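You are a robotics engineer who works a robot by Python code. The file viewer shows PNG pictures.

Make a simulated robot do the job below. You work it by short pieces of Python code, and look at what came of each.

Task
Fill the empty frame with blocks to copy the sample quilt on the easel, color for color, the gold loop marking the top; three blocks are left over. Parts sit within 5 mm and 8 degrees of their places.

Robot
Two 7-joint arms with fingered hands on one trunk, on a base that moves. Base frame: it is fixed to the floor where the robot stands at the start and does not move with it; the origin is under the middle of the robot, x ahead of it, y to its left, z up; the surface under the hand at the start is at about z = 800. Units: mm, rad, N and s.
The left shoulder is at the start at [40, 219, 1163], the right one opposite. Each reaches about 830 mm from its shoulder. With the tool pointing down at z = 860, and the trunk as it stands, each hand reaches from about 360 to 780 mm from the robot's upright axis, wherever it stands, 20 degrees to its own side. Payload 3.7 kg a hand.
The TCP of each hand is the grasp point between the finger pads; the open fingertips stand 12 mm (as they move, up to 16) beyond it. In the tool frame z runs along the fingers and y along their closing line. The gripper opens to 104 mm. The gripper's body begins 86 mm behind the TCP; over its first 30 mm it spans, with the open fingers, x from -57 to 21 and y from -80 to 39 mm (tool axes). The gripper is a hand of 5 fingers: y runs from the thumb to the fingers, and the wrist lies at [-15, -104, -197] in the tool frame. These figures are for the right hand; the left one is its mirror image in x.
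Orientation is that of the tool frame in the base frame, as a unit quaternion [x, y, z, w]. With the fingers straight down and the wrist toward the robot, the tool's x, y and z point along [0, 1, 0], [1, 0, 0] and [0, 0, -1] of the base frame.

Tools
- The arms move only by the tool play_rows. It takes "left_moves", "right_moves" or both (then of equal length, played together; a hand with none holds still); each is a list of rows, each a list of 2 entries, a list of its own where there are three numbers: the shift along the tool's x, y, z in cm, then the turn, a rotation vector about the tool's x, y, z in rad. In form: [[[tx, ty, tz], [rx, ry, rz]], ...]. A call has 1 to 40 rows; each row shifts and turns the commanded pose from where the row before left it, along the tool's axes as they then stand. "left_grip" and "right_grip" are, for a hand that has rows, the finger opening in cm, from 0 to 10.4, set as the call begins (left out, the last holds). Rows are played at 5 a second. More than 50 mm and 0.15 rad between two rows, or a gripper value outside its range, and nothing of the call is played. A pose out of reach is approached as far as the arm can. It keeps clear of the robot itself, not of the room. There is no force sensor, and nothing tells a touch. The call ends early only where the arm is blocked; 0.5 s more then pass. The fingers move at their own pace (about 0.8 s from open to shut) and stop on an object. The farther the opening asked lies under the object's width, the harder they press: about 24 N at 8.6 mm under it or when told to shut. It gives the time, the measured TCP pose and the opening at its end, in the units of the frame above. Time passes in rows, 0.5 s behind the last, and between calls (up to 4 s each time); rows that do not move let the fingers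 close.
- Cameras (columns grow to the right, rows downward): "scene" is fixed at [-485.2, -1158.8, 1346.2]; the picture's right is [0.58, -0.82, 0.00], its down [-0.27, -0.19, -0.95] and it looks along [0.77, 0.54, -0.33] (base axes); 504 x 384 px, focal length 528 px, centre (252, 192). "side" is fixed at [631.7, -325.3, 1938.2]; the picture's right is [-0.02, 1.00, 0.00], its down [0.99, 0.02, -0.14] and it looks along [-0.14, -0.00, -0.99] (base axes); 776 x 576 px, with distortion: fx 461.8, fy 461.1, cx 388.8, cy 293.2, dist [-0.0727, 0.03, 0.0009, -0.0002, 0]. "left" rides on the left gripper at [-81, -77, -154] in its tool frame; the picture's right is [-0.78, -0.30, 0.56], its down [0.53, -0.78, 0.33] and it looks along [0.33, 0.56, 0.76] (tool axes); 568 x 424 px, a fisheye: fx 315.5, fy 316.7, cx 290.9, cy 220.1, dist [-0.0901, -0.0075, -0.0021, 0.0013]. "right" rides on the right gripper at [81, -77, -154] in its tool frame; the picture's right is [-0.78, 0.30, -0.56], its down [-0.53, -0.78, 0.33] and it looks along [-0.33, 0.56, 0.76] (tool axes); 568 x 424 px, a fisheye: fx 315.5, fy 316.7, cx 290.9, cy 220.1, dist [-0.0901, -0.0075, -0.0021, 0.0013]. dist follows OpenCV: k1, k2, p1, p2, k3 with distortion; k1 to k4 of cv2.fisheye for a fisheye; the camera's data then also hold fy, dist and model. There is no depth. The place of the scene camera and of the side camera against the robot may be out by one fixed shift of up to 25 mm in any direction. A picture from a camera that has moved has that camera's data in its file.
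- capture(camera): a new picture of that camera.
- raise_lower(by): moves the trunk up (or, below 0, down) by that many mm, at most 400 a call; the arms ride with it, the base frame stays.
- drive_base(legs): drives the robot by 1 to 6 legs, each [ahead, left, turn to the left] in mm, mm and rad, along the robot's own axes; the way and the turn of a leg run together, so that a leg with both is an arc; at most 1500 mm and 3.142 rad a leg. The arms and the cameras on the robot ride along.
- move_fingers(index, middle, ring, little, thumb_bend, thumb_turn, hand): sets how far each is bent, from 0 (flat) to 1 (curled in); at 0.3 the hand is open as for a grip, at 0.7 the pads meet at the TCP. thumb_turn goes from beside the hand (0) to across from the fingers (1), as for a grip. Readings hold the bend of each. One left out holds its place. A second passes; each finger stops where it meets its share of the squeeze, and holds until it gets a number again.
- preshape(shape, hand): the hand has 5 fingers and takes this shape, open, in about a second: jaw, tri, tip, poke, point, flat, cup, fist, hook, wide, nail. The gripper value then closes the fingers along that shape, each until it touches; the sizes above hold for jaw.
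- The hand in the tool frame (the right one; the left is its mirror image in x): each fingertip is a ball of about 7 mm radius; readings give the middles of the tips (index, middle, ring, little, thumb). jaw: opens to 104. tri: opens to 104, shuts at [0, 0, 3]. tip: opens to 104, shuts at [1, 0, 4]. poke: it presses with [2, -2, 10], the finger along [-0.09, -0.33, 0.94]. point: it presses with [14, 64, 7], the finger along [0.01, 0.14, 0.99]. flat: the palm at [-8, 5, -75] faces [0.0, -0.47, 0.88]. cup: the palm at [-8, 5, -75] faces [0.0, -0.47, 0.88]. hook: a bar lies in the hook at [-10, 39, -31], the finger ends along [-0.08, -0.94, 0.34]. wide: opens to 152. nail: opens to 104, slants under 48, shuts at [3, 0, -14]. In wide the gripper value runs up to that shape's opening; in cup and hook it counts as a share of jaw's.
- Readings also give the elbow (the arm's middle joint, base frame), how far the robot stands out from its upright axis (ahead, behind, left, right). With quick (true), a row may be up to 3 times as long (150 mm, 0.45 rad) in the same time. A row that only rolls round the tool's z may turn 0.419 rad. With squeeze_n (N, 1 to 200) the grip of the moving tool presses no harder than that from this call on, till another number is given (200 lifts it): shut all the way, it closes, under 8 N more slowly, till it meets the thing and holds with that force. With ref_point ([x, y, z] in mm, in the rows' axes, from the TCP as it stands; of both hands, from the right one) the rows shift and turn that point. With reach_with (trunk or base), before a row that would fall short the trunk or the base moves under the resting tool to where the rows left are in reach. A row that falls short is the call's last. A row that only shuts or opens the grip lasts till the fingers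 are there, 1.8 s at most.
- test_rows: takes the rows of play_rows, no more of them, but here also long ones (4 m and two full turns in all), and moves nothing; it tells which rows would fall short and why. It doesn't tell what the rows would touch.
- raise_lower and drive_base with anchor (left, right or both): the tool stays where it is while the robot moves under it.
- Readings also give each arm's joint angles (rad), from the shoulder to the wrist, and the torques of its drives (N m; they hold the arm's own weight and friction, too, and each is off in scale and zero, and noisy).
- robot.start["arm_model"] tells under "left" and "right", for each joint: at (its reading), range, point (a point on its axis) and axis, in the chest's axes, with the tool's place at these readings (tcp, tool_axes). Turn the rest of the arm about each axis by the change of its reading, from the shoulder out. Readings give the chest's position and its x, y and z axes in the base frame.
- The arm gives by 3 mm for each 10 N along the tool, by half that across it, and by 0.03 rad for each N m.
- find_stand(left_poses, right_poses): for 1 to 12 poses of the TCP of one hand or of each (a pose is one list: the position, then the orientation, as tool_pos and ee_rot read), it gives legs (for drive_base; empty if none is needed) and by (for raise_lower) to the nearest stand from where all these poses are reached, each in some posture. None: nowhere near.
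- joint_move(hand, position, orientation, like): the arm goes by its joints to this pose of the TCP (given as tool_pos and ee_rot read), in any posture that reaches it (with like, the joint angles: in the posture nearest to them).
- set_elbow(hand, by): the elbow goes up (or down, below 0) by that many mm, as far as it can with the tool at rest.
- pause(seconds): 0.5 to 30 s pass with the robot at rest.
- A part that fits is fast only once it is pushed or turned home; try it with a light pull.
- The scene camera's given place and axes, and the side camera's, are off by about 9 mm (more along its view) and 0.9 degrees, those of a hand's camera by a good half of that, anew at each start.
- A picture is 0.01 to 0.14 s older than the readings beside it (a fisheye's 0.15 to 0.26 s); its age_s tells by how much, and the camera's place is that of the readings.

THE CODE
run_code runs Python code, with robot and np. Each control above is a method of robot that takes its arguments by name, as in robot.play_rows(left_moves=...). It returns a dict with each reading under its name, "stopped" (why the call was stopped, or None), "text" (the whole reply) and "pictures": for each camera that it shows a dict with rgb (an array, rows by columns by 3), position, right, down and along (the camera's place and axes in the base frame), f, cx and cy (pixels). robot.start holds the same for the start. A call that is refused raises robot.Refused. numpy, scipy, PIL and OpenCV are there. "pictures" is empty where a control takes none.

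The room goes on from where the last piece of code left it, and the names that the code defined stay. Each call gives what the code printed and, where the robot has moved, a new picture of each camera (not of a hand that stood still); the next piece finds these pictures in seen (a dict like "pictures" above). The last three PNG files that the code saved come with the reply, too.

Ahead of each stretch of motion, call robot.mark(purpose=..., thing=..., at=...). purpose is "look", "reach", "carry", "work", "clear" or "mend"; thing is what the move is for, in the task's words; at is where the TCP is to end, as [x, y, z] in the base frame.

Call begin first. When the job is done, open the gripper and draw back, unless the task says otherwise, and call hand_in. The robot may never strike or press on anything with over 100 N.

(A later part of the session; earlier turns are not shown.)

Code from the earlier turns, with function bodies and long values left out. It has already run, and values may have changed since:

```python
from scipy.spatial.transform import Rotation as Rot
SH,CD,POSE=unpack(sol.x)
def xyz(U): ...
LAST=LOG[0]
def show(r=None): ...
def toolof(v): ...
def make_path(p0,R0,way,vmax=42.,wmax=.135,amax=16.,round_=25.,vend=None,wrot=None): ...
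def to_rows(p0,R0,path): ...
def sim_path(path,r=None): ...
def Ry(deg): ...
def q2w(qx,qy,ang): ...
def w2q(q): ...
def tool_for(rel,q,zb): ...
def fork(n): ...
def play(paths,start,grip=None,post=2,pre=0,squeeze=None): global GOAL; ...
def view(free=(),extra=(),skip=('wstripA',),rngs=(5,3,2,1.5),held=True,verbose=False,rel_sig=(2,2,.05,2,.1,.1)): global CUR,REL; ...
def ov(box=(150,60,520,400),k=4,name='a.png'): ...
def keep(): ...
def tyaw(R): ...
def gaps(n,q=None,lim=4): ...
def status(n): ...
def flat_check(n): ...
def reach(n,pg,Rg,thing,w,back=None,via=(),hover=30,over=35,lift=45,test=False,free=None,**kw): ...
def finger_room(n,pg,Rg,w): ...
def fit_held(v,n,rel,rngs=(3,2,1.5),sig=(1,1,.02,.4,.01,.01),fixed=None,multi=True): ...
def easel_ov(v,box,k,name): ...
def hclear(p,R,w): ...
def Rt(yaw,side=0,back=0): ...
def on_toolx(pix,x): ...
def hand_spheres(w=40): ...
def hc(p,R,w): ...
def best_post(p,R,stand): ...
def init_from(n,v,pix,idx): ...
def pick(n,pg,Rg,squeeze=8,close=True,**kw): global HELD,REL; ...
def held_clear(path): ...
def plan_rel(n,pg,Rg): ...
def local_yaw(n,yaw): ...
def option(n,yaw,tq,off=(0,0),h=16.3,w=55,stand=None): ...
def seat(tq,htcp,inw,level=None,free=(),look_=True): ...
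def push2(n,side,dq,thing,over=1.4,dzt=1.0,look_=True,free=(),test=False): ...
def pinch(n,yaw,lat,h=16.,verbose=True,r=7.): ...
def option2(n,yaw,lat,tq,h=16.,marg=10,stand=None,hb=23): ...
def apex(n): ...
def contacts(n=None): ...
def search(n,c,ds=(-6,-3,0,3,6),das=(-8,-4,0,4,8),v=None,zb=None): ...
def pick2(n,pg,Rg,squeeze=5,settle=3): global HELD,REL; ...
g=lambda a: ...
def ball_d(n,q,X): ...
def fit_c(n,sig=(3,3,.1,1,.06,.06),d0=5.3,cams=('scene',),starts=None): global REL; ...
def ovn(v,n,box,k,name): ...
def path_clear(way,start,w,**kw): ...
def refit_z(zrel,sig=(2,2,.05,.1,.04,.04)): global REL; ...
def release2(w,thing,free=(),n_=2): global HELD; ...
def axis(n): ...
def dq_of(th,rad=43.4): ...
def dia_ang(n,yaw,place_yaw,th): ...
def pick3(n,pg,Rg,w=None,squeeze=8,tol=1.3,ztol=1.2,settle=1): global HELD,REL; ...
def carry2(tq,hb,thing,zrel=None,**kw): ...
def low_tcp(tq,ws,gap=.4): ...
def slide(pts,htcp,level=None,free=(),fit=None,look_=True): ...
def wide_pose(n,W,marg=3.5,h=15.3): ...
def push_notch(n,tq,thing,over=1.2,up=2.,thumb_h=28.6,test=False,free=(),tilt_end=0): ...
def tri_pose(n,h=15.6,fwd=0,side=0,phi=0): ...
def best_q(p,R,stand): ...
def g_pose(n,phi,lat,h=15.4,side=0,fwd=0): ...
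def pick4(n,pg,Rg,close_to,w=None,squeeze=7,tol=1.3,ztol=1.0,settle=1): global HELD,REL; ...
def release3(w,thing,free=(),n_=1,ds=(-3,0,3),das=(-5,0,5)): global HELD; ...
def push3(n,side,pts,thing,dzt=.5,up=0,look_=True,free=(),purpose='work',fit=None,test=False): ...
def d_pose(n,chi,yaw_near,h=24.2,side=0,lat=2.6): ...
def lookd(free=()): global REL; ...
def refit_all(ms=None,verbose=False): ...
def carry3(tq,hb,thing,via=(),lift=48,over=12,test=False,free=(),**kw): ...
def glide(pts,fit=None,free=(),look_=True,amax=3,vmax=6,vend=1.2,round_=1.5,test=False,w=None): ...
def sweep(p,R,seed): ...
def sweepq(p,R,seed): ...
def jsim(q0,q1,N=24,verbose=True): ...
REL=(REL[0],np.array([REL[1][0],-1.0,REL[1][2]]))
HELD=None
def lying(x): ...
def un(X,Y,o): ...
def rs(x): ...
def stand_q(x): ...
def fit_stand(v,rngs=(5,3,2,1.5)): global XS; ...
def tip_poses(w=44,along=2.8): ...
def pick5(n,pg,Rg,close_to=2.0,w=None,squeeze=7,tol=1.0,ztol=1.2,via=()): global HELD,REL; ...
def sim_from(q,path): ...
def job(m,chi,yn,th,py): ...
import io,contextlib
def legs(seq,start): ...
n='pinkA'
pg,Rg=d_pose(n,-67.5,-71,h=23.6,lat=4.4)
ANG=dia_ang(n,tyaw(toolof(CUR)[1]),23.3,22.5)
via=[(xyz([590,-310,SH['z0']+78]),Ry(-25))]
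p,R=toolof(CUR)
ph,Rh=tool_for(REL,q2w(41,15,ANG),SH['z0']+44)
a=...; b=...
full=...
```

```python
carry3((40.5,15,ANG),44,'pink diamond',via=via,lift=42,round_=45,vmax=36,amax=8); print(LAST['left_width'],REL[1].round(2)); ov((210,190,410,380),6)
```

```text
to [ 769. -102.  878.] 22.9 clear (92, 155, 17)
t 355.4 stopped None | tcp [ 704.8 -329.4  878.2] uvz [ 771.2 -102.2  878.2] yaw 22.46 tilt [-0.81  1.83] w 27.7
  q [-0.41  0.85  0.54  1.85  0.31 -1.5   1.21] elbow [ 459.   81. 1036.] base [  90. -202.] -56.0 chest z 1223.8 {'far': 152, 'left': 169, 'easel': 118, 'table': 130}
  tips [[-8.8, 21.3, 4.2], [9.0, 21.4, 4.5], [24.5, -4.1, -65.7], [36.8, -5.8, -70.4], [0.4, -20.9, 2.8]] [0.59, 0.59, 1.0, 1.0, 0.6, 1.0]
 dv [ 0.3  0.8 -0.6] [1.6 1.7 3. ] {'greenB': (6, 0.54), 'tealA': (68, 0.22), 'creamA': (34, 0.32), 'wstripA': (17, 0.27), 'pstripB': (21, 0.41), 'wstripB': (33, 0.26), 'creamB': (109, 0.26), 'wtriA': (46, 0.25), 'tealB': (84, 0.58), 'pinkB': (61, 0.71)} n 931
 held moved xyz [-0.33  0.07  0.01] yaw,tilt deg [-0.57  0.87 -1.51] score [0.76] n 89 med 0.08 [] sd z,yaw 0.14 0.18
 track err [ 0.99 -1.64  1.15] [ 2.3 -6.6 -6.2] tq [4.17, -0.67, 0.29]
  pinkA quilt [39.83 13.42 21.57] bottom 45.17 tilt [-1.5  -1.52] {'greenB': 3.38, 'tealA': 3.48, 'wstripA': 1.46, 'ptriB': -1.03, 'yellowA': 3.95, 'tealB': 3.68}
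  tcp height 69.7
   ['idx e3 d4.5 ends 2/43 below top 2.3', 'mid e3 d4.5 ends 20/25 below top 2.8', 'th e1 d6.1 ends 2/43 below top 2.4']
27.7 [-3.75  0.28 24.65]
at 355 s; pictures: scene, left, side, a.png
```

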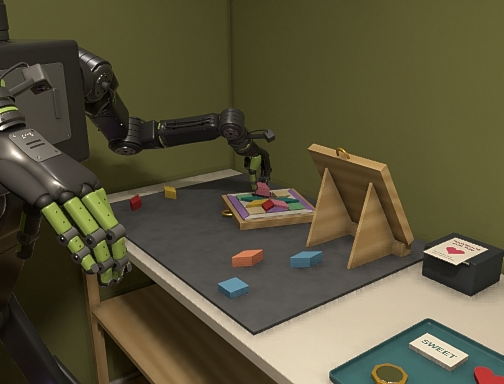

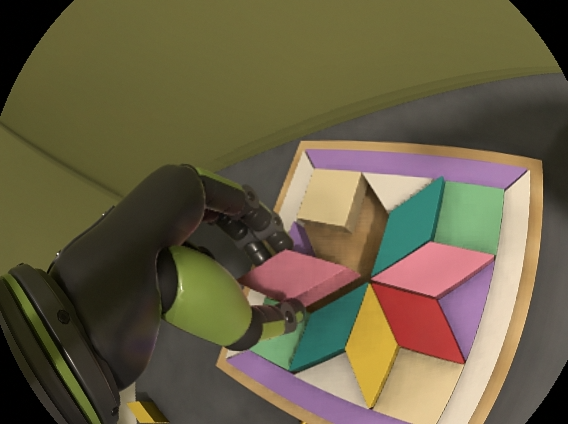

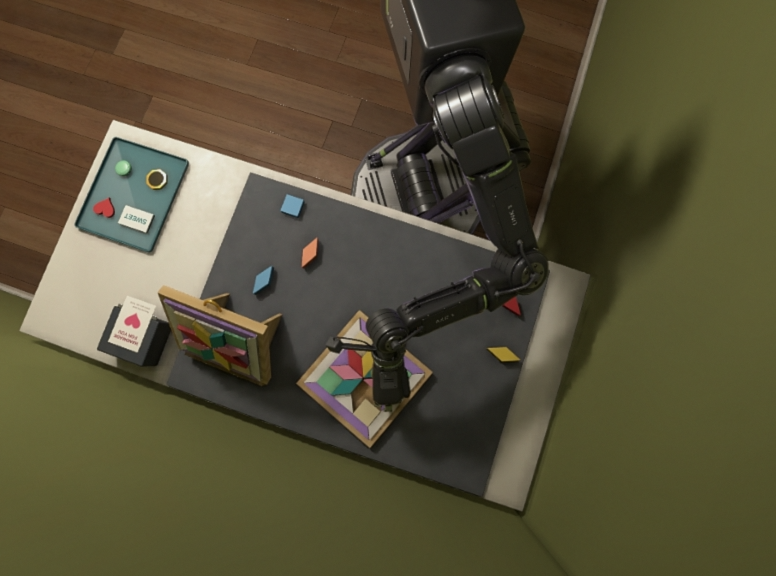

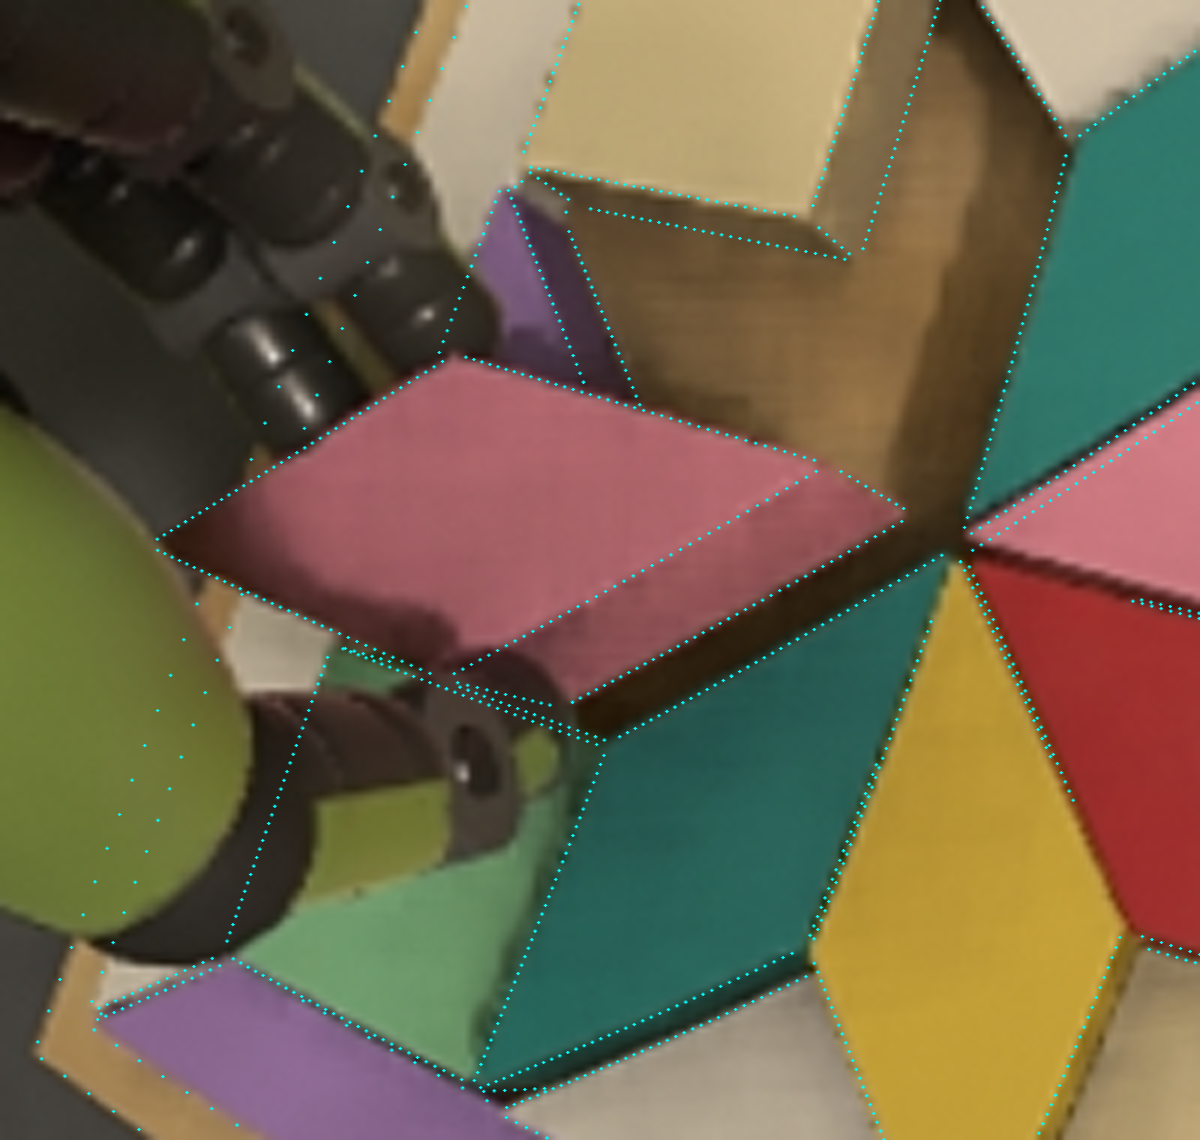

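```python
ms=['tealA','yellowA','redB','pinkB','tealB','creamA','creamB','greenA','ptriA','wtriA','wtriB']
for m in ms: fork(m)
q0={m:w2q(POSE[m]) for m in ms}
view(free=ms,held=False,rngs=(3,2,1.5,1.2))
for m in ms: status(m)
REL=fit_held(CUR,HELD,REL,rngs=(3,2,1.5),sig=(1.2,1.2,.02,.4,.03,.03),multi=False); status(n); print(REL[1].round(2),Rot.from_matrix(REL[0]).as_euler('zyx',degrees=True).round(1))
ov((210,130,560,424),4)
```

```text
tealA moved [0.54 0.3 ] -0.29
   yellowA moved [-0.07  0.38] -0.37
   redB moved [-0.72 -0.75] 0.01
   pinkB moved [ 1.   -0.04] -2.47
   tealB moved [ 0.69 -1.56] -2.22
   creamA moved [ 0.06 -0.03] -0.38
   creamB moved [0.13 0.35] 0.07
   greenA moved [-0.11 -0.12] -0.51
   ptriA moved [ 0.17 -0.89] -0.17
   wtriA moved [ 0.12 -0.17] -0.48
   wtriB moved [0.39 0.62] -0.21
 dv [-0.3  0.1 -0.5] [ 3.2 -0.5 -0.1] {'greenA': (69, 0.28), 'greenB': (7, 0.69), 'tealA': (68, 0.1), 'creamA': (58, 0.25), 'ptriA': (67, 0.08), 'pstripB': (21, 0.44), 'yellowA': (55, 0.14), 'redB': (55, 0.2), 'creamB': (113, 0.17), 'wtriA': (47, 0.15), 'tealB': (76, 0.11), 'pinkB': (78, 0.1), 'wtriB': (50, 0.04)} n 1025
  tealA quilt [14.63 37.88 67.03] bottom 15.17 tilt None {'greenB': 2.4, 'yellowA': 0.62, 'redB': 2.84, 'tealB': 2.92, 'pinkB': 1.63, 'wtriB': 1.71}
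  yellowA quilt [-17.95  38.58 112.42] bottom 15.17 tilt None {'tealA': 0.62, 'creamA': 0.42, 'pstripB': 2.86, 'redB': 1.25, 'tealB': 3.49, 'pinkB': 2.14, 'wtriB': 2.94}
  redB quilt [-42.54  16.53 -22.87] bottom 15.17 tilt None {'tealA': 2.84, 'creamA': 0.83, 'ptriA': -0.0, 'yellowA': 1.25, 'wstripB': -1.07, 'pinkB': 1.6}
  pinkB quilt [ -40.45  -16.89 -158.72] bottom 15.17 tilt None {'greenA': 1.32, 'tealA': 1.63, 'ptriA': 0.79, 'yellowA': 2.14, 'wstripB': 0.71, 'redB': 1.6, 'tealB': 1.07}
  tealB quilt [ -17.71  -41.36 -112.78] bottom 15.17 tilt None {'pstripA': 0.28, 'greenA': 0.86, 'tealA': 2.92, 'yellowA': 3.49, 'wtriA': 1.82, 'pinkB': 1.07}
  creamA quilt [ -56.9    56.12 -179.66] bottom 15.17 tilt None {'ptriA': 2.03, 'pstripB': 0.92, 'yellowA': 0.42, 'wstripB': -0.01, 'redB': 0.83, 'wtriB': 2.5}
  creamB quilt [ 55.83 -56.71   0.12] bottom 15.17 tilt None {'pstripA': 0.53, 'wstripA': 1.31, 'ptriB': 2.51, 'wtriA': 0.3}
  greenA quilt [-57.18 -56.76 -89.93] bottom 15.17 tilt None {'pstripA': 0.5, 'ptriA': 2.52, 'wstripB': 0.01, 'tealB': 0.86, 'pinkB': 1.32}
  ptriA quilt [-69.41  -0.13 -90.07] bottom 15.17 tilt None {'greenA': 2.52, 'creamA': 2.03, 'wstripB': -0.27, 'redB': -0.0, 'pinkB': 0.79}
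  wtriA quilt [  1.29 -68.66   0.61] bottom 15.17 tilt None {'pstripA': 0.28, 'creamB': 0.3, 'tealB': 1.82}
  wtriB quilt [  -0.39   68.91 -179.78] bottom 15.17 tilt None {'greenB': 2.62, 'tealA': 1.71, 'creamA': 2.5, 'pstripB': 0.4, 'yellowA': 2.94}
 held moved xyz [0.14 0.15 0.  ] yaw,tilt deg [ 0.11  0.34 -0.31] score [0.77] n 90 med 0.09 [] sd z,yaw 0.34 0.22
  pinkA quilt [40.24 13.21 21.55] bottom 45.4 tilt [-1.5  -1.89] {'greenB': 3.59, 'tealA': 3.53, 'wstripA': 1.04, 'ptriB': -1.49, 'tealB': 3.59, 'pinkB': 3.57}
[-3.61  0.44 24.64] [-22.5  -1.9 179.7]
at 355 s; pictures: a.png
```

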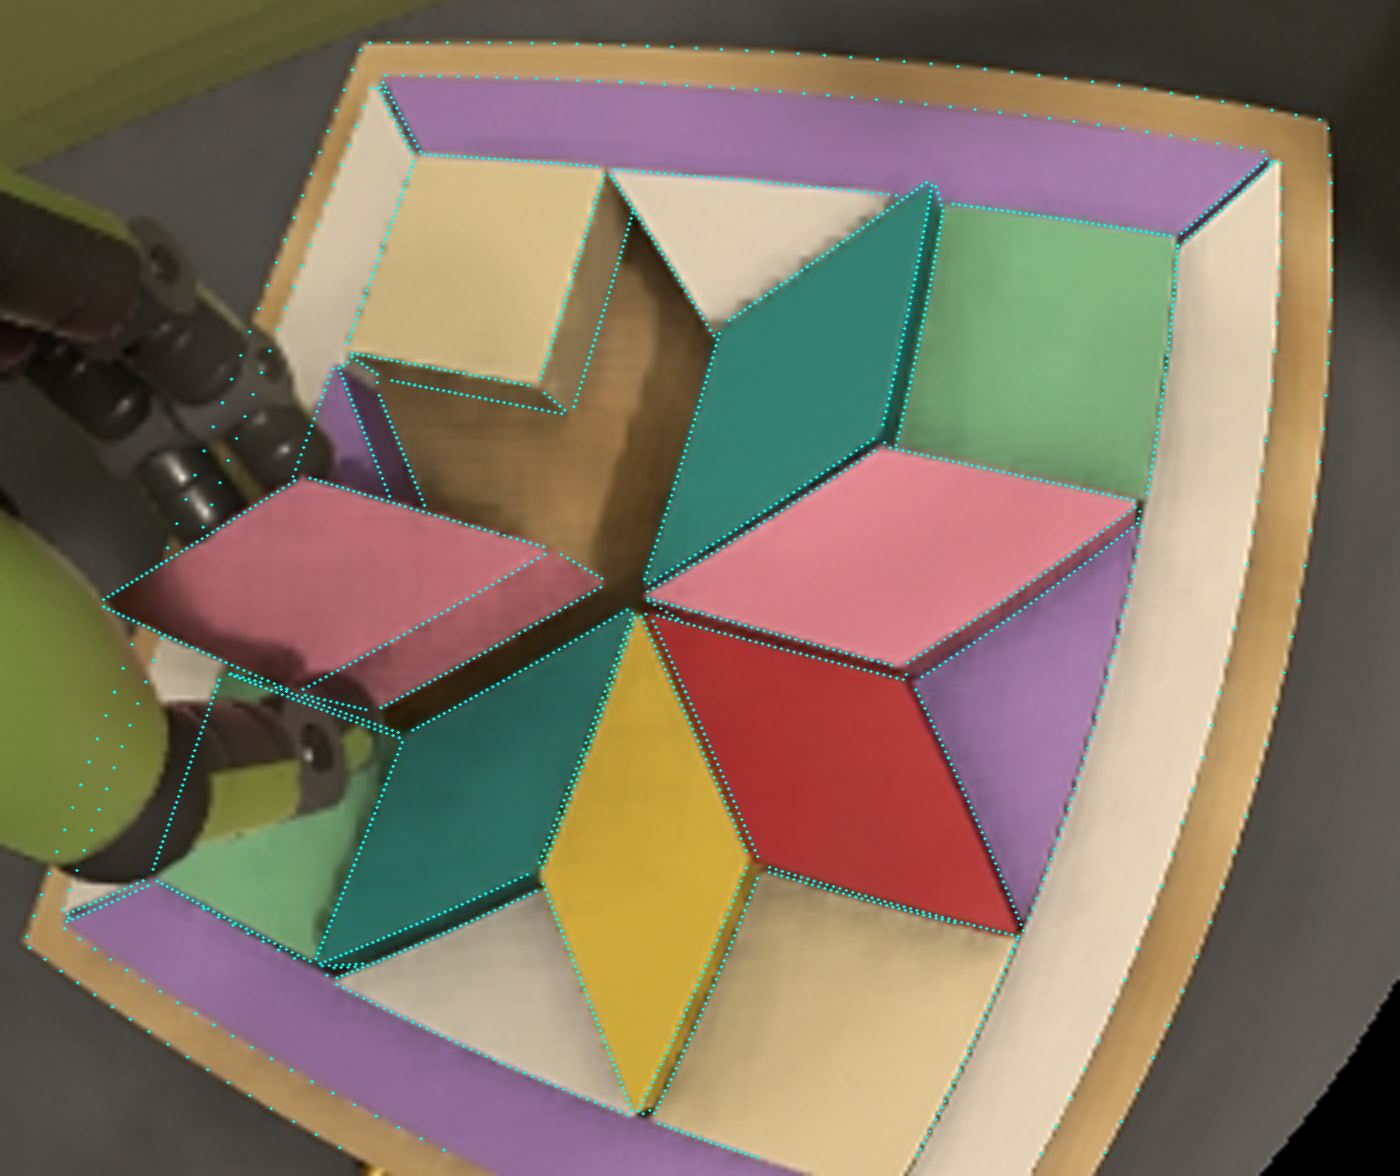

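```python
keep(); low_tcp((39.9,16.3,ANG),(28,38))
glide([(40,15,ANG,41),(39.6,15.7,ANG,33.6)],vend=1.2); ov((210,190,410,380),6)
```

```text
lowest tcp 50.4 drop 10.7 {'thN/tealA28': 0.3, 'thN/tealA38': 0.3}
   (40, 15, 22.5, 41) tcp 65.5 {'greenB': 1.9, 'tealA': 2.36, 'wstripA': 1.54, 'ptriB': 0.57} {}
   (39.6, 15.7, 22.5, 33.6) tcp 58.1 {'greenB': 1.2, 'tealA': 1.59, 'wstripA': 1.94, 'ptriB': 1.35} {}
  rows 6
 dv [-0.8 -0.3  0.5] [ 1.   0.2 -2.3] {'greenA': (71, 0.27), 'greenB': (3, 0.81), 'tealA': (65, 0.28), 'creamA': (58, 0.29), 'pstripB': (23, 0.41), 'redB': (67, 0.21)} n 1066
 held moved xyz [ 0.24 -0.07 -0.02] yaw,tilt deg [ 0.   -0.53 -0.39] score [0.82] n 77 med 0.12 [] sd z,yaw 0.15 0.18
 track err [ 0.17  0.39 -0.12] [0.6 3.  5. ] tq [4.9, -0.61, 0.2]
  pinkA quilt [40.08 15.64 22.79] bottom 33.46 tilt [-0.35  0.42] {'greenB': 1.29, 'tealA': 1.95, 'wstripA': 1.54, 'ptriB': 0.94}
  tcp height 58.0
at 358 s; pictures: scene, left, side, a.png
```

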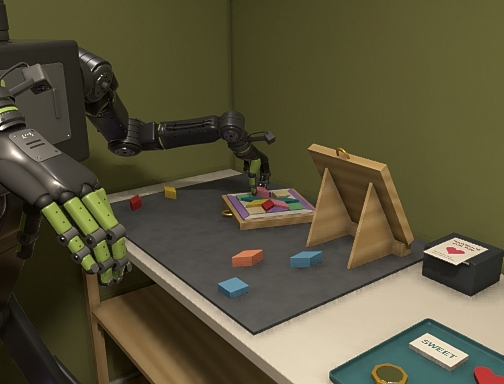

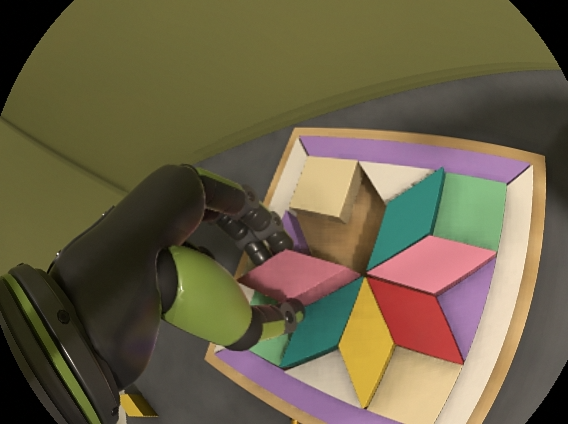

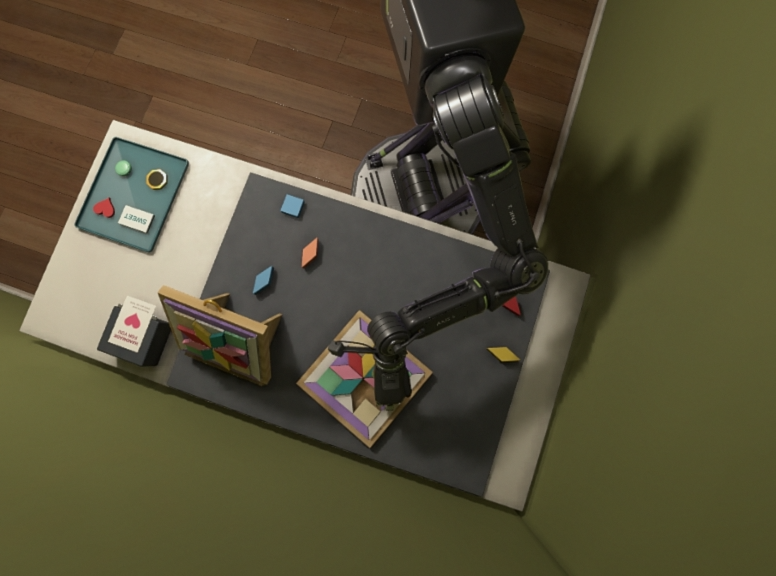

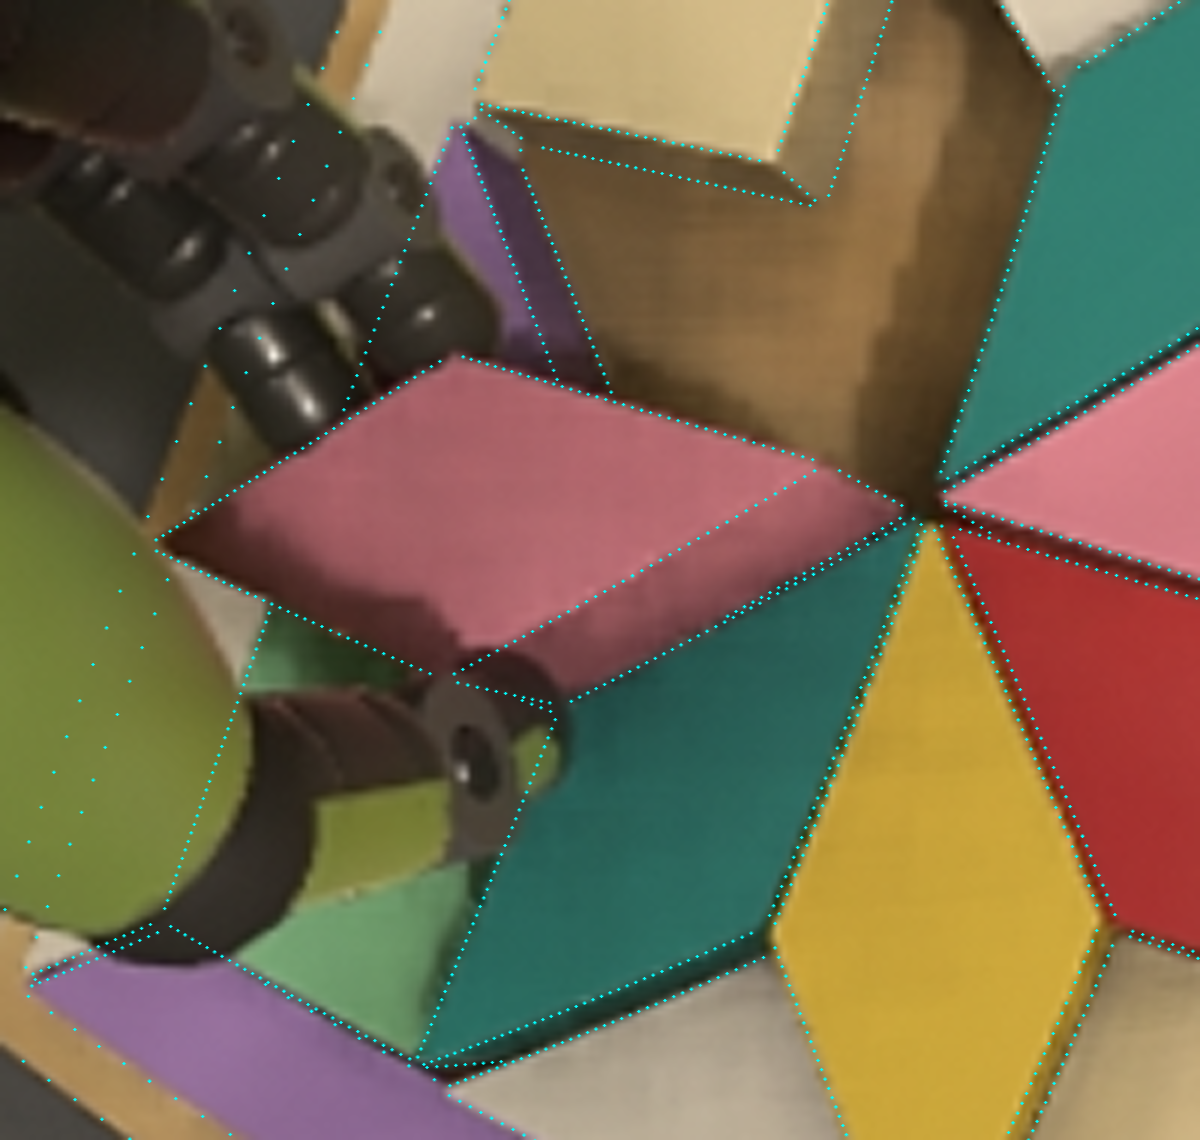

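```python
keep(); glide([(39.6,15.7,ANG,30),(39.7,16.1,ANG,26.8)],vend=1.0,round_=1); print(finger_room(n,*toolof(CUR),38)); ov((210,190,410,380),6)
```

```text
(39.6, 15.7, 22.5, 30) tcp 54.6 {'greenB': 1.2, 'tealA': 1.59, 'wstripA': 1.94, 'ptriB': 1.35} {}
   (39.7, 16.1, 22.5, 26.8) tcp 51.4 {'greenB': 0.8, 'tealA': 1.37, 'wstripA': 1.84, 'ptriB': 1.56} {'thumb/tealA': 2.5, 'thN/tealA': 1.5}
  rows 5
 dv [ 0.3 -0.4 -0.2] [ 1.8 -1.  -3.6] {'greenA': (74, 0.26), 'greenB': (5, 0.54), 'tealA': (56, 0.22), 'creamA': (60, 0.33), 'pstripB': (23, 0.42), 'yellowA': (59, 0.22)} n 1075
 held moved xyz [-0.09 -0.03  0.  ] yaw,tilt deg [-0.07 -0.04  0.26] score [0.89] n 63 med 0.11 [] sd z,yaw 0.15 0.17
 track err [-0.31 -1.22 -0.18] [-3.3  0.2 -0.1] tq [4.81, -0.68, 0.37]
  pinkA quilt [38.41 15.57 22.42] bottom 26.64 tilt [0.2  0.29] {'greenB': 1.32, 'tealA': 0.84, 'wstripA': 3.1, 'ptriB': 2.06, 'yellowA': 2.33, 'tealB': 3.45, 'pinkB': 2.56}
  tcp height 51.2
{'thumb/tealA': 2.4, 'thN/tealA': 1.4}
at 359 s; pictures: scene, left, side, a.png
```

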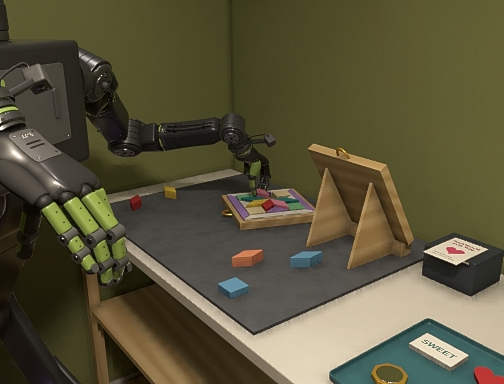

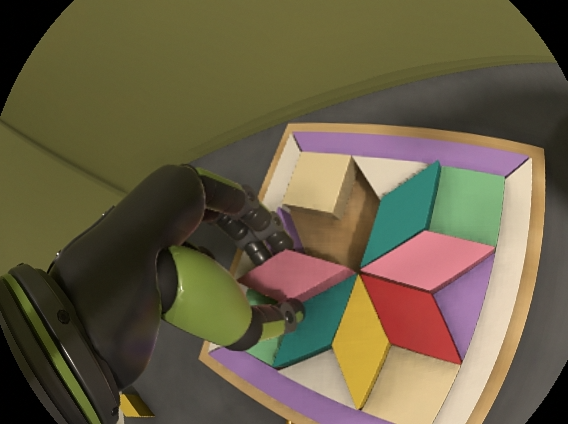

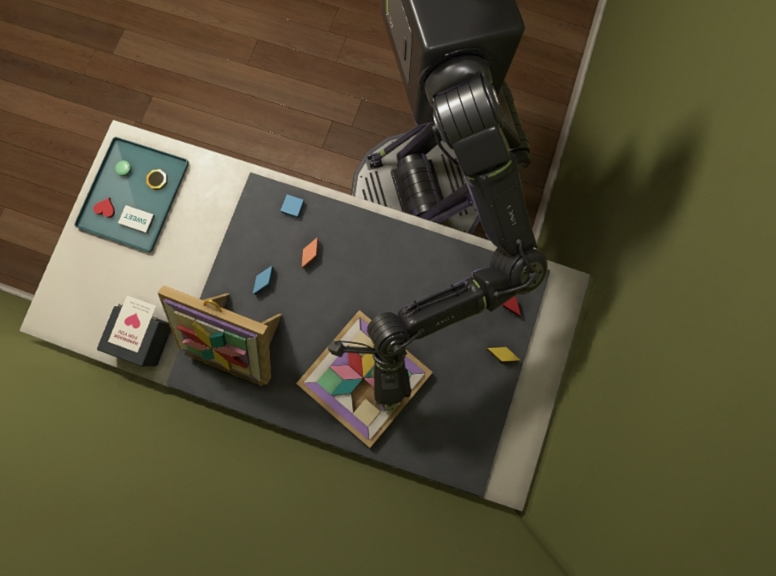

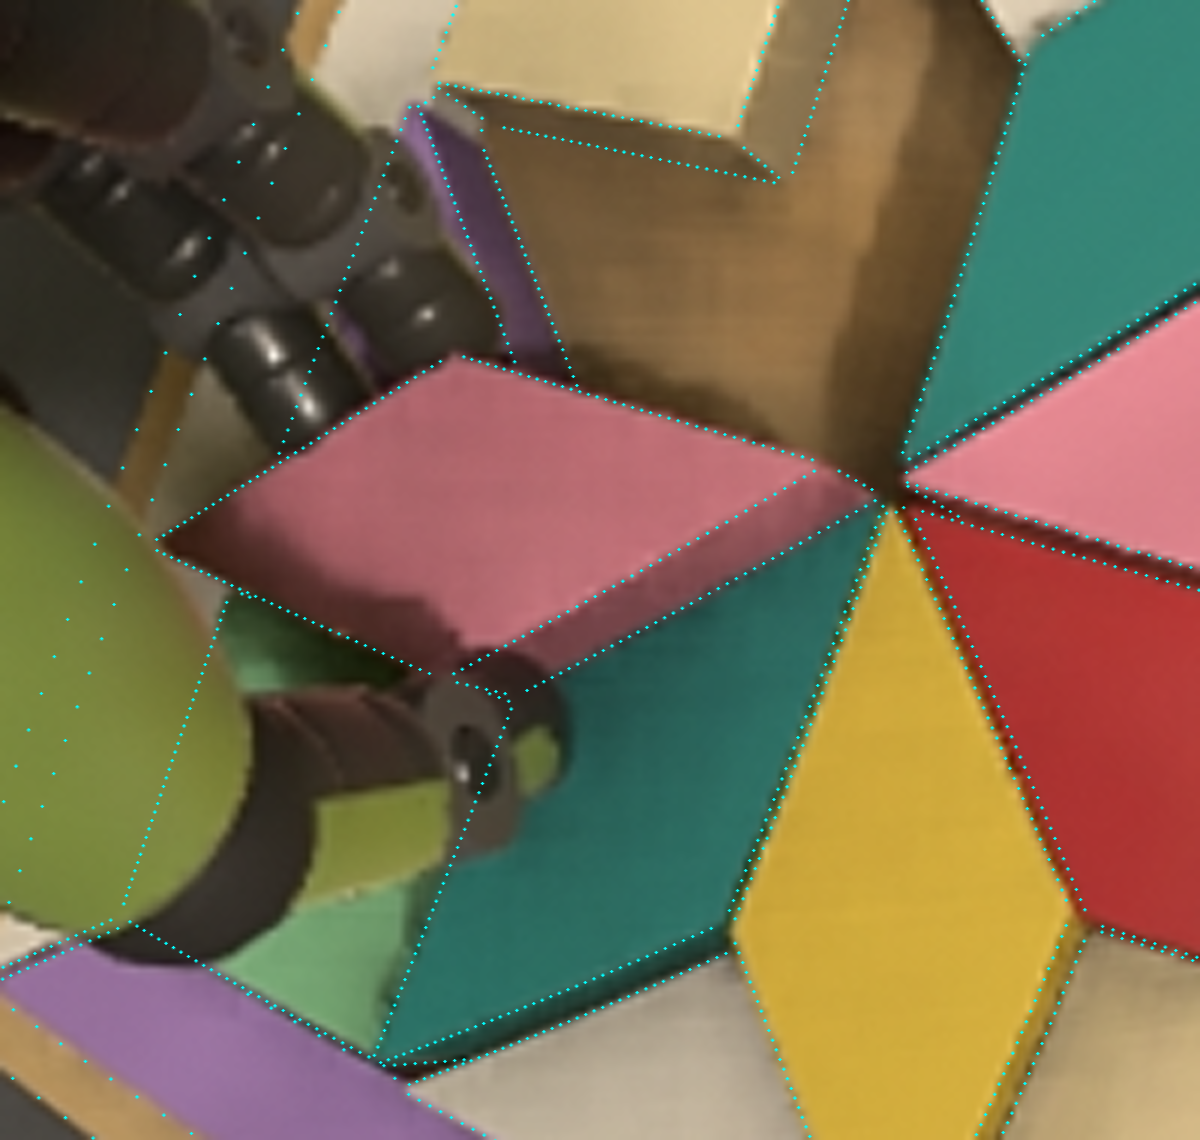

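```python
keep(); fork('tealA'); release3(3.8,'pink diamond',n_=2,free=('tealA',),ds=(-4,-2,0,2,4),das=(-4,0,4)); status('tealA'); ov((210,190,410,380),6)
```

```text
dv [-0.1 -0.2 -0.1] [ 1.8 -1.3 -3.5] {'pstripA': (41, 0.23), 'greenA': (74, 0.24), 'greenB': (14, 0.73), 'creamA': (60, 0.27), 'pstripB': (22, 0.42), 'redB': (70, 0.22)} n 1095
 search 0.89 [0.89, 0.89, 0.89, 0.89, 0.89]
   pinkA moved [ 0.04 -0.22] -0.25
   tealA moved [-0.04  0.04] 0.11
 dv [-0.1 -0.2 -0.1] [ 1.7 -1.3 -3.6] {'pinkA': (75, 0.11), 'pstripA': (41, 0.23), 'greenA': (74, 0.24), 'greenB': (1, 0.5), 'tealA': (54, 0.09), 'creamA': (60, 0.28), 'pstripB': (22, 0.39), 'redB': (70, 0.21)} n 1154
  pinkA quilt [39.68 15.55 23.35] bottom 15.17 tilt None {'greenB': 1.42, 'tealA': 1.72, 'wstripA': 2.1, 'ptriB': 1.11, 'yellowA': 3.97, 'pinkB': 3.64}
  tealA quilt [14.63 37.93 67.13] bottom 15.17 tilt None {'pinkA': 1.72, 'greenB': 2.46, 'pstripB': 3.93, 'yellowA': 0.69, 'redB': 2.92, 'tealB': 2.94, 'pinkB': 1.67, 'wtriB': 1.69}
at 361 s; pictures: scene, left, side, a.png
```

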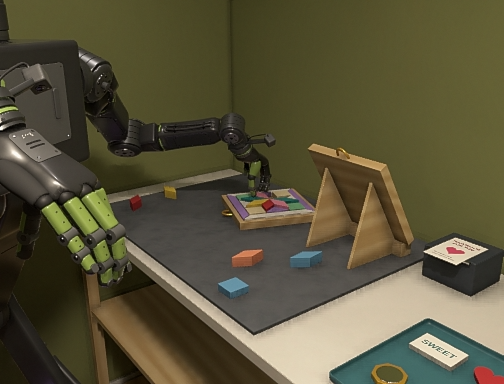

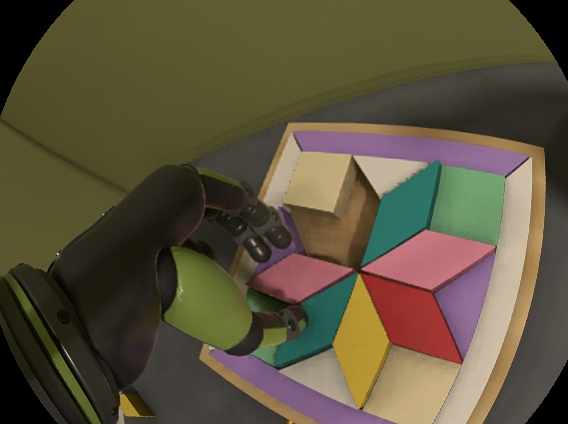

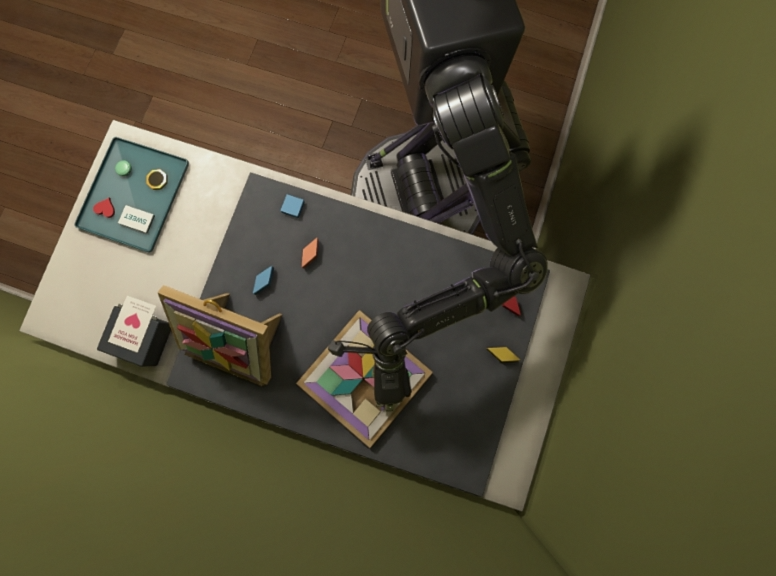

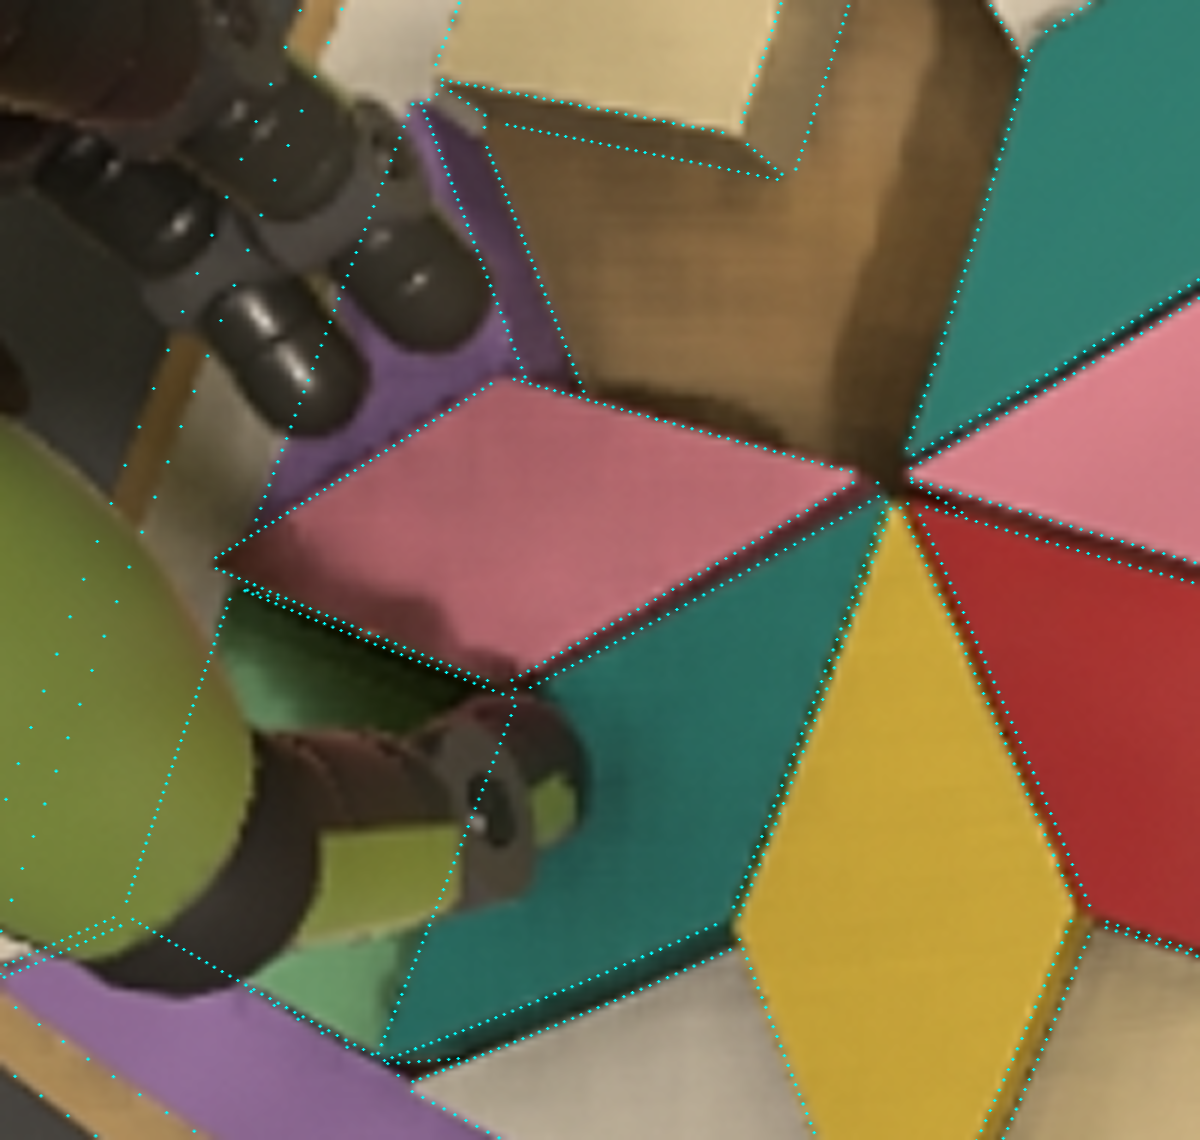

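```python
print(flat_check(n)); keep()
n='yellowB'; pg,Rg=d_pose(n,-67.5,21,h=23.4,lat=4.4); print(hclear(pg,Rg,44),finger_room(n,pg,Rg,44))
reach(n,pg,Rg,'yellow diamond',None,hover=28,over=27,lift=30,test=True)
p,R=toolof(CUR); ANG=dia_ang(n,tyaw(Rg),-66.7,-67.5); rel=plan_rel(n,pg,Rg); pd,Rd=tool_for(rel,q2w(16,-39.5,ANG),SH['z0']+28)
P1=make_path(p,R,[(p+[0,0,30],R),(pg+[0,0,55],Rg),(pg,Rg)],vmax=42,round_=30); P2=make_path(pg,Rg,[(pg+[0,0,48],Rg),(pd+[0,0,28],Rd),(pd,Rd)],vmax=38,round_=30)
print(len(P1+P2),robot.test_rows(left_moves=to_rows(p,R,P1+P2)[:40])['text'].split('\nleft fingertips')[0],sim_path(P1),sim_path(P1+P2))
```

```text
held moved xyz [-0.89 -0.28  1.35] yaw,tilt deg [0.28 0.37 0.71] score [0.93, 0.92, 0.93, 0.93, 0.93, 0.93, 0.81] n 92 med 0.12 [] sd z,yaw 0.68 0.22
  pinkA quilt [38.9  16.07 23.63] bottom 16.52 tilt [ 0.79 -0.17] {'greenB': 0.92, 'tealA': 0.77, 'wstripA': 2.96, 'ptriB': 2.0, 'yellowA': 3.21, 'tealB': 3.73, 'pinkB': 3.1}
(np.float64(1.34941139545686), np.float64(0.8045284402783429))
   yellowB yaw 21.1 lat 4.4 w 31.7 [('idx', 'y22.9 e3 ends 2/43 ang 0'), ('mid', 'y22.9 e3 ends 20/25 ang 0'), ('th', 'y-22.9 e1 ends 2/43 ang -0')]
easel 403(18) far 308(12) mat 26(15) {}
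 to [612. 150. 833.] 21.1
13 rows every row is in reach (np.True_, 0.06, {'far': 153, 'left': 85, 'easel': 119, 'table': 128}, array([-1.07,  0.22,  1.19,  2.02,  0.65, -1.03,  0.64]))
28 every row is in reach (np.True_, 0.07, {'far': 153, 'left': 85, 'easel': 119, 'table': 128}, array([-1.02,  0.21,  1.13,  1.96,  0.6 , -0.97,  0.63])) (np.True_, 0.04, {'far': 95, 'left': 68, 'easel': 119, 'table': 128}, array([-0.49,  1.33,  0.24,  1.19,  1.99, -0.79, -0.93]))
at 361 s; pictures: scene, side
```

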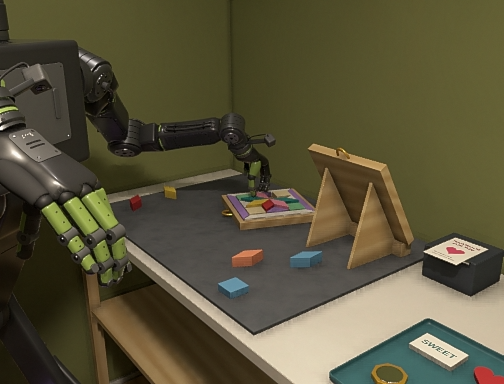

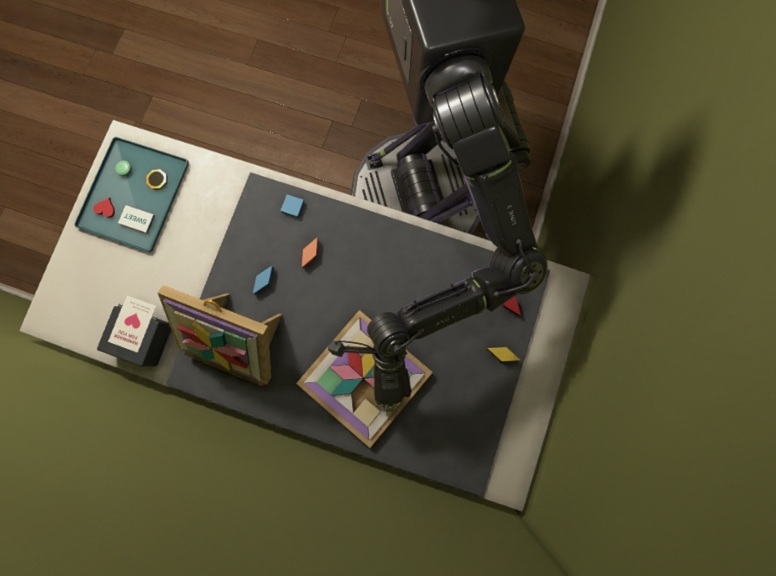

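```python
reach(n,pg,Rg,'yellow diamond',None,hover=28,over=27,lift=30); ov((220,190,400,370),6)
```

```text
to [612. 150. 833.] 21.1
t 364.6 stopped None | tcp [629.9 -39.2 860.2] uvz [612.5 152.  860.2] yaw 21.06 tilt [-0.16 -0.01] w 36.1
  q [-0.89  0.17  1.29  2.    0.63 -1.14  0.46] elbow [ 218.  124. 1024.] base [  90. -202.] -56.0 chest z 1223.1 {'far': 308, 'left': 106, 'easel': 402, 'table': 150}
  tips [[-8.9, 25.5, 4.0], [9.4, 26.5, 3.9], [24.8, -7.5, -55.4], [35.5, -8.3, -62.3], [0.1, -27.0, 2.8]] [0.55, 0.56, 0.95, 0.96, 0.56, 1.0]
   yellowB moved [-0.08 -0.34] -0.16
 dv [ 0.1  1.6 -0.3] [-0.7 -0.6 -0.4] {'pinkA': (22, 0.21), 'pstripB': (27, 0.35), 'yellowB': (120, 0.09)} n 314
 track err [-0.91  1.22 -0.96] [-2.9 -2.  -1.3] tq [4.3, -0.3, 0.5]
at 365 s; pictures: scene, left, side, a.png
```

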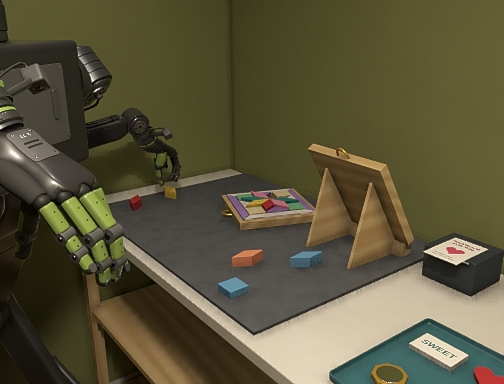

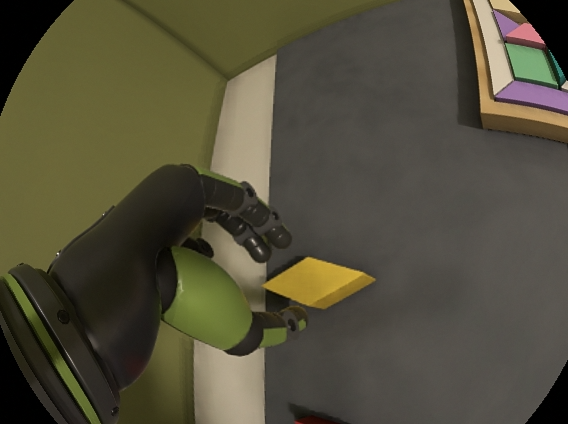

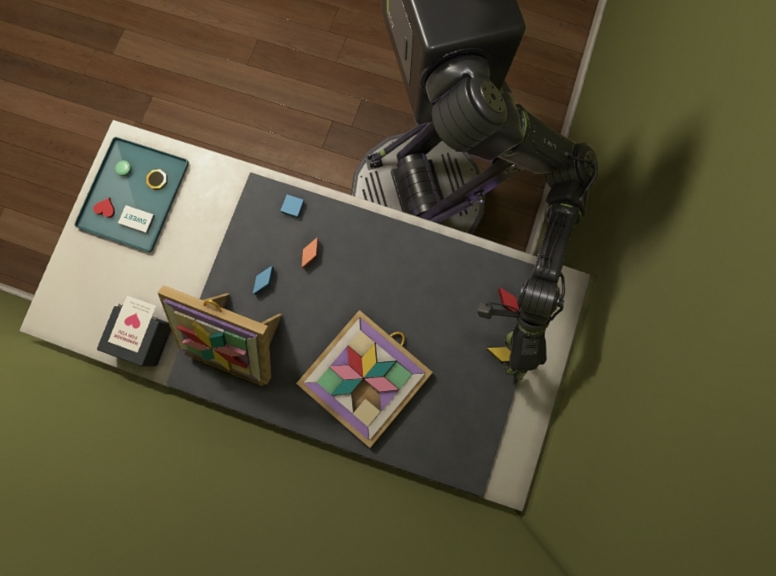

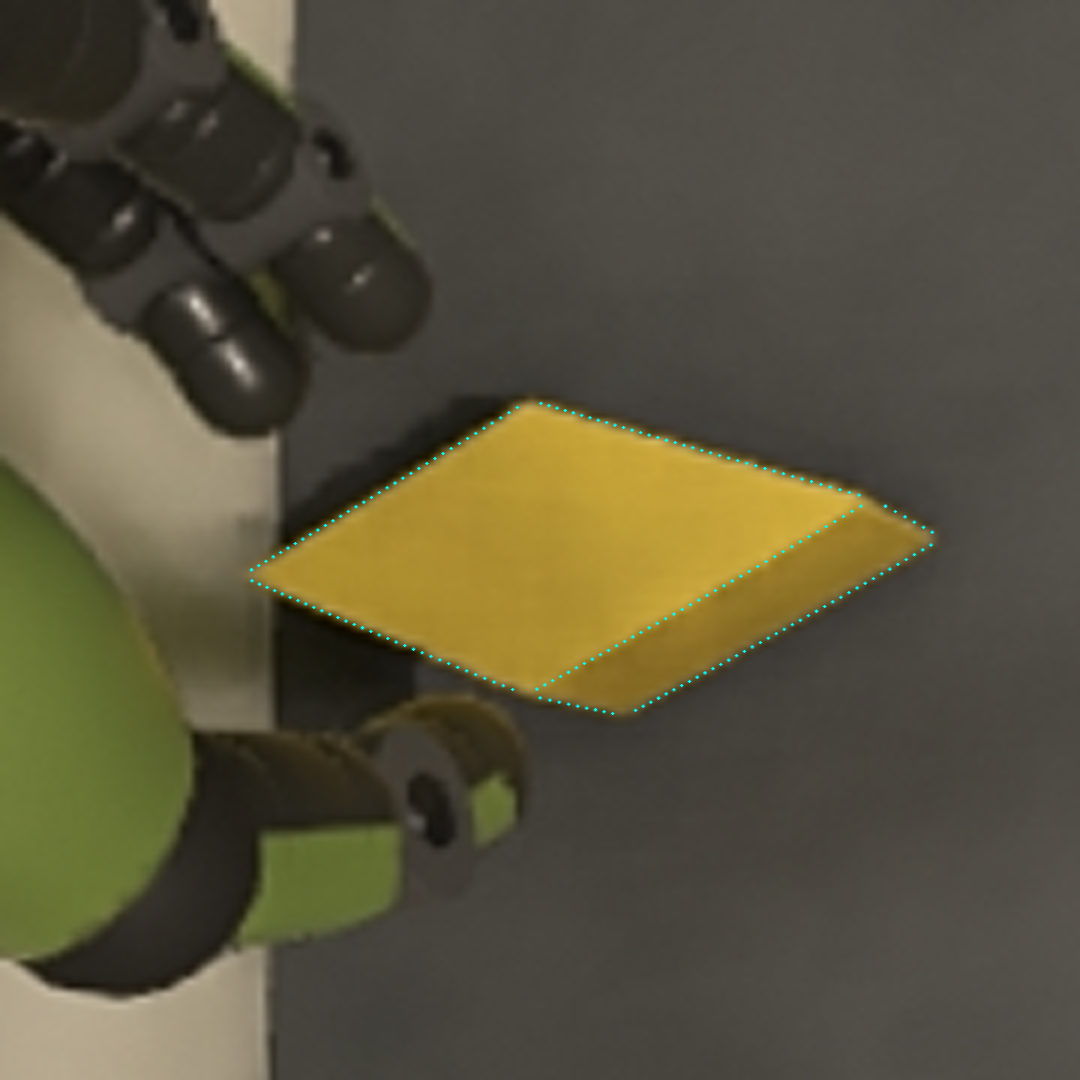

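```python
keep(); pg,Rg=d_pose(n,-67.5,21,h=23.4,lat=4.4)
pick5(n,pg,Rg,w=4.4); show(); ov((220,190,400,370),6)
```

```text
yellowB yaw 20.9 lat 4.4 w 31.7 [('idx', 'y22.9 e3 ends 2/43 ang 0'), ('mid', 'y22.9 e3 ends 20/25 ang 0'), ('th', 'y-22.9 e1 ends 2/43 ang -0')]
   yellowB moved [ 0.21 -0.28] -0.03
 dv [ 0.8 -0.1  0.9] [-0.6  0.4 -0.3] {'pinkA': (12, 0.32), 'pstripB': (25, 0.42), 'yellowB': (117, 0.1)} n 257
 track err [ 0.71 -2.03 -0.97] [-1.1 -2.2  2.4] tq [5.33, -0.14, 0.61]
 off in tool axes [-2.07  0.59  0.97] rel before [-2.6   0.05 22.43]
 corrected
 dv [ 0.9 -0.1  0.6] [-2.9  0.4 -0.4] {'pinkA': (11, 0.3), 'pstripB': (24, 0.42)} n 119
 search 0.74 [0.73, 0.73, 0.73, 0.73, 0.74]
   yellowB moved [-0.12  0.34] 0.01
 dv [ 0.1 -0.5  0.4] [ 0.6 -2.7 -1.8] {'pinkA': (11, 0.36), 'pstripB': (24, 0.45), 'yellowB': (87, 0.16)} n 205
 track err [ 0.61  0.52 -0.01] [-2.6  0.6  2.2] tq [4.51, -0.26, 0.58]
 width 28.3 tips [[-9.9, 20.8, 4.4], [10.0, 20.8, 3.6], [-0.7, -21.4, 3.7]] [0.6, 0.59, 0.99, 1.0, 0.6, 1.0] rel [-4.92 -0.58 23.4 ] axis 23.3
   ['idx e3 d5.6 ends 2/43 below top 4.5', 'mid e3 d5.3 ends 22/23 below top 3.7', 'th e1 d5.0 ends 3/42 below top 3.8']
t 368.1 stopped None | tcp [629.2 -39.9 833.3] uvz [612.1 151.2 833.3] yaw 21.06 tilt [-0.16 -0.01] w 28.3
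  q [-0.86  0.15  1.24  1.95  0.59 -1.08  0.44] elbow [ 218.  118. 1015.] base [  90. -202.] -56.0 chest z 1223.1 {'far': 307, 'left': 106, 'easel': 403, 'table': 135}
  tips [[-9.9, 20.8, 4.4], [10.0, 20.8, 3.6], [25.1, -7.5, -61.1], [36.2, -7.8, -67.2], [-0.7, -21.4, 3.7]] [0.6, 0.59, 0.99, 1.0, 0.6, 1.0]
at 368 s; pictures: scene, left, side, a.png
```

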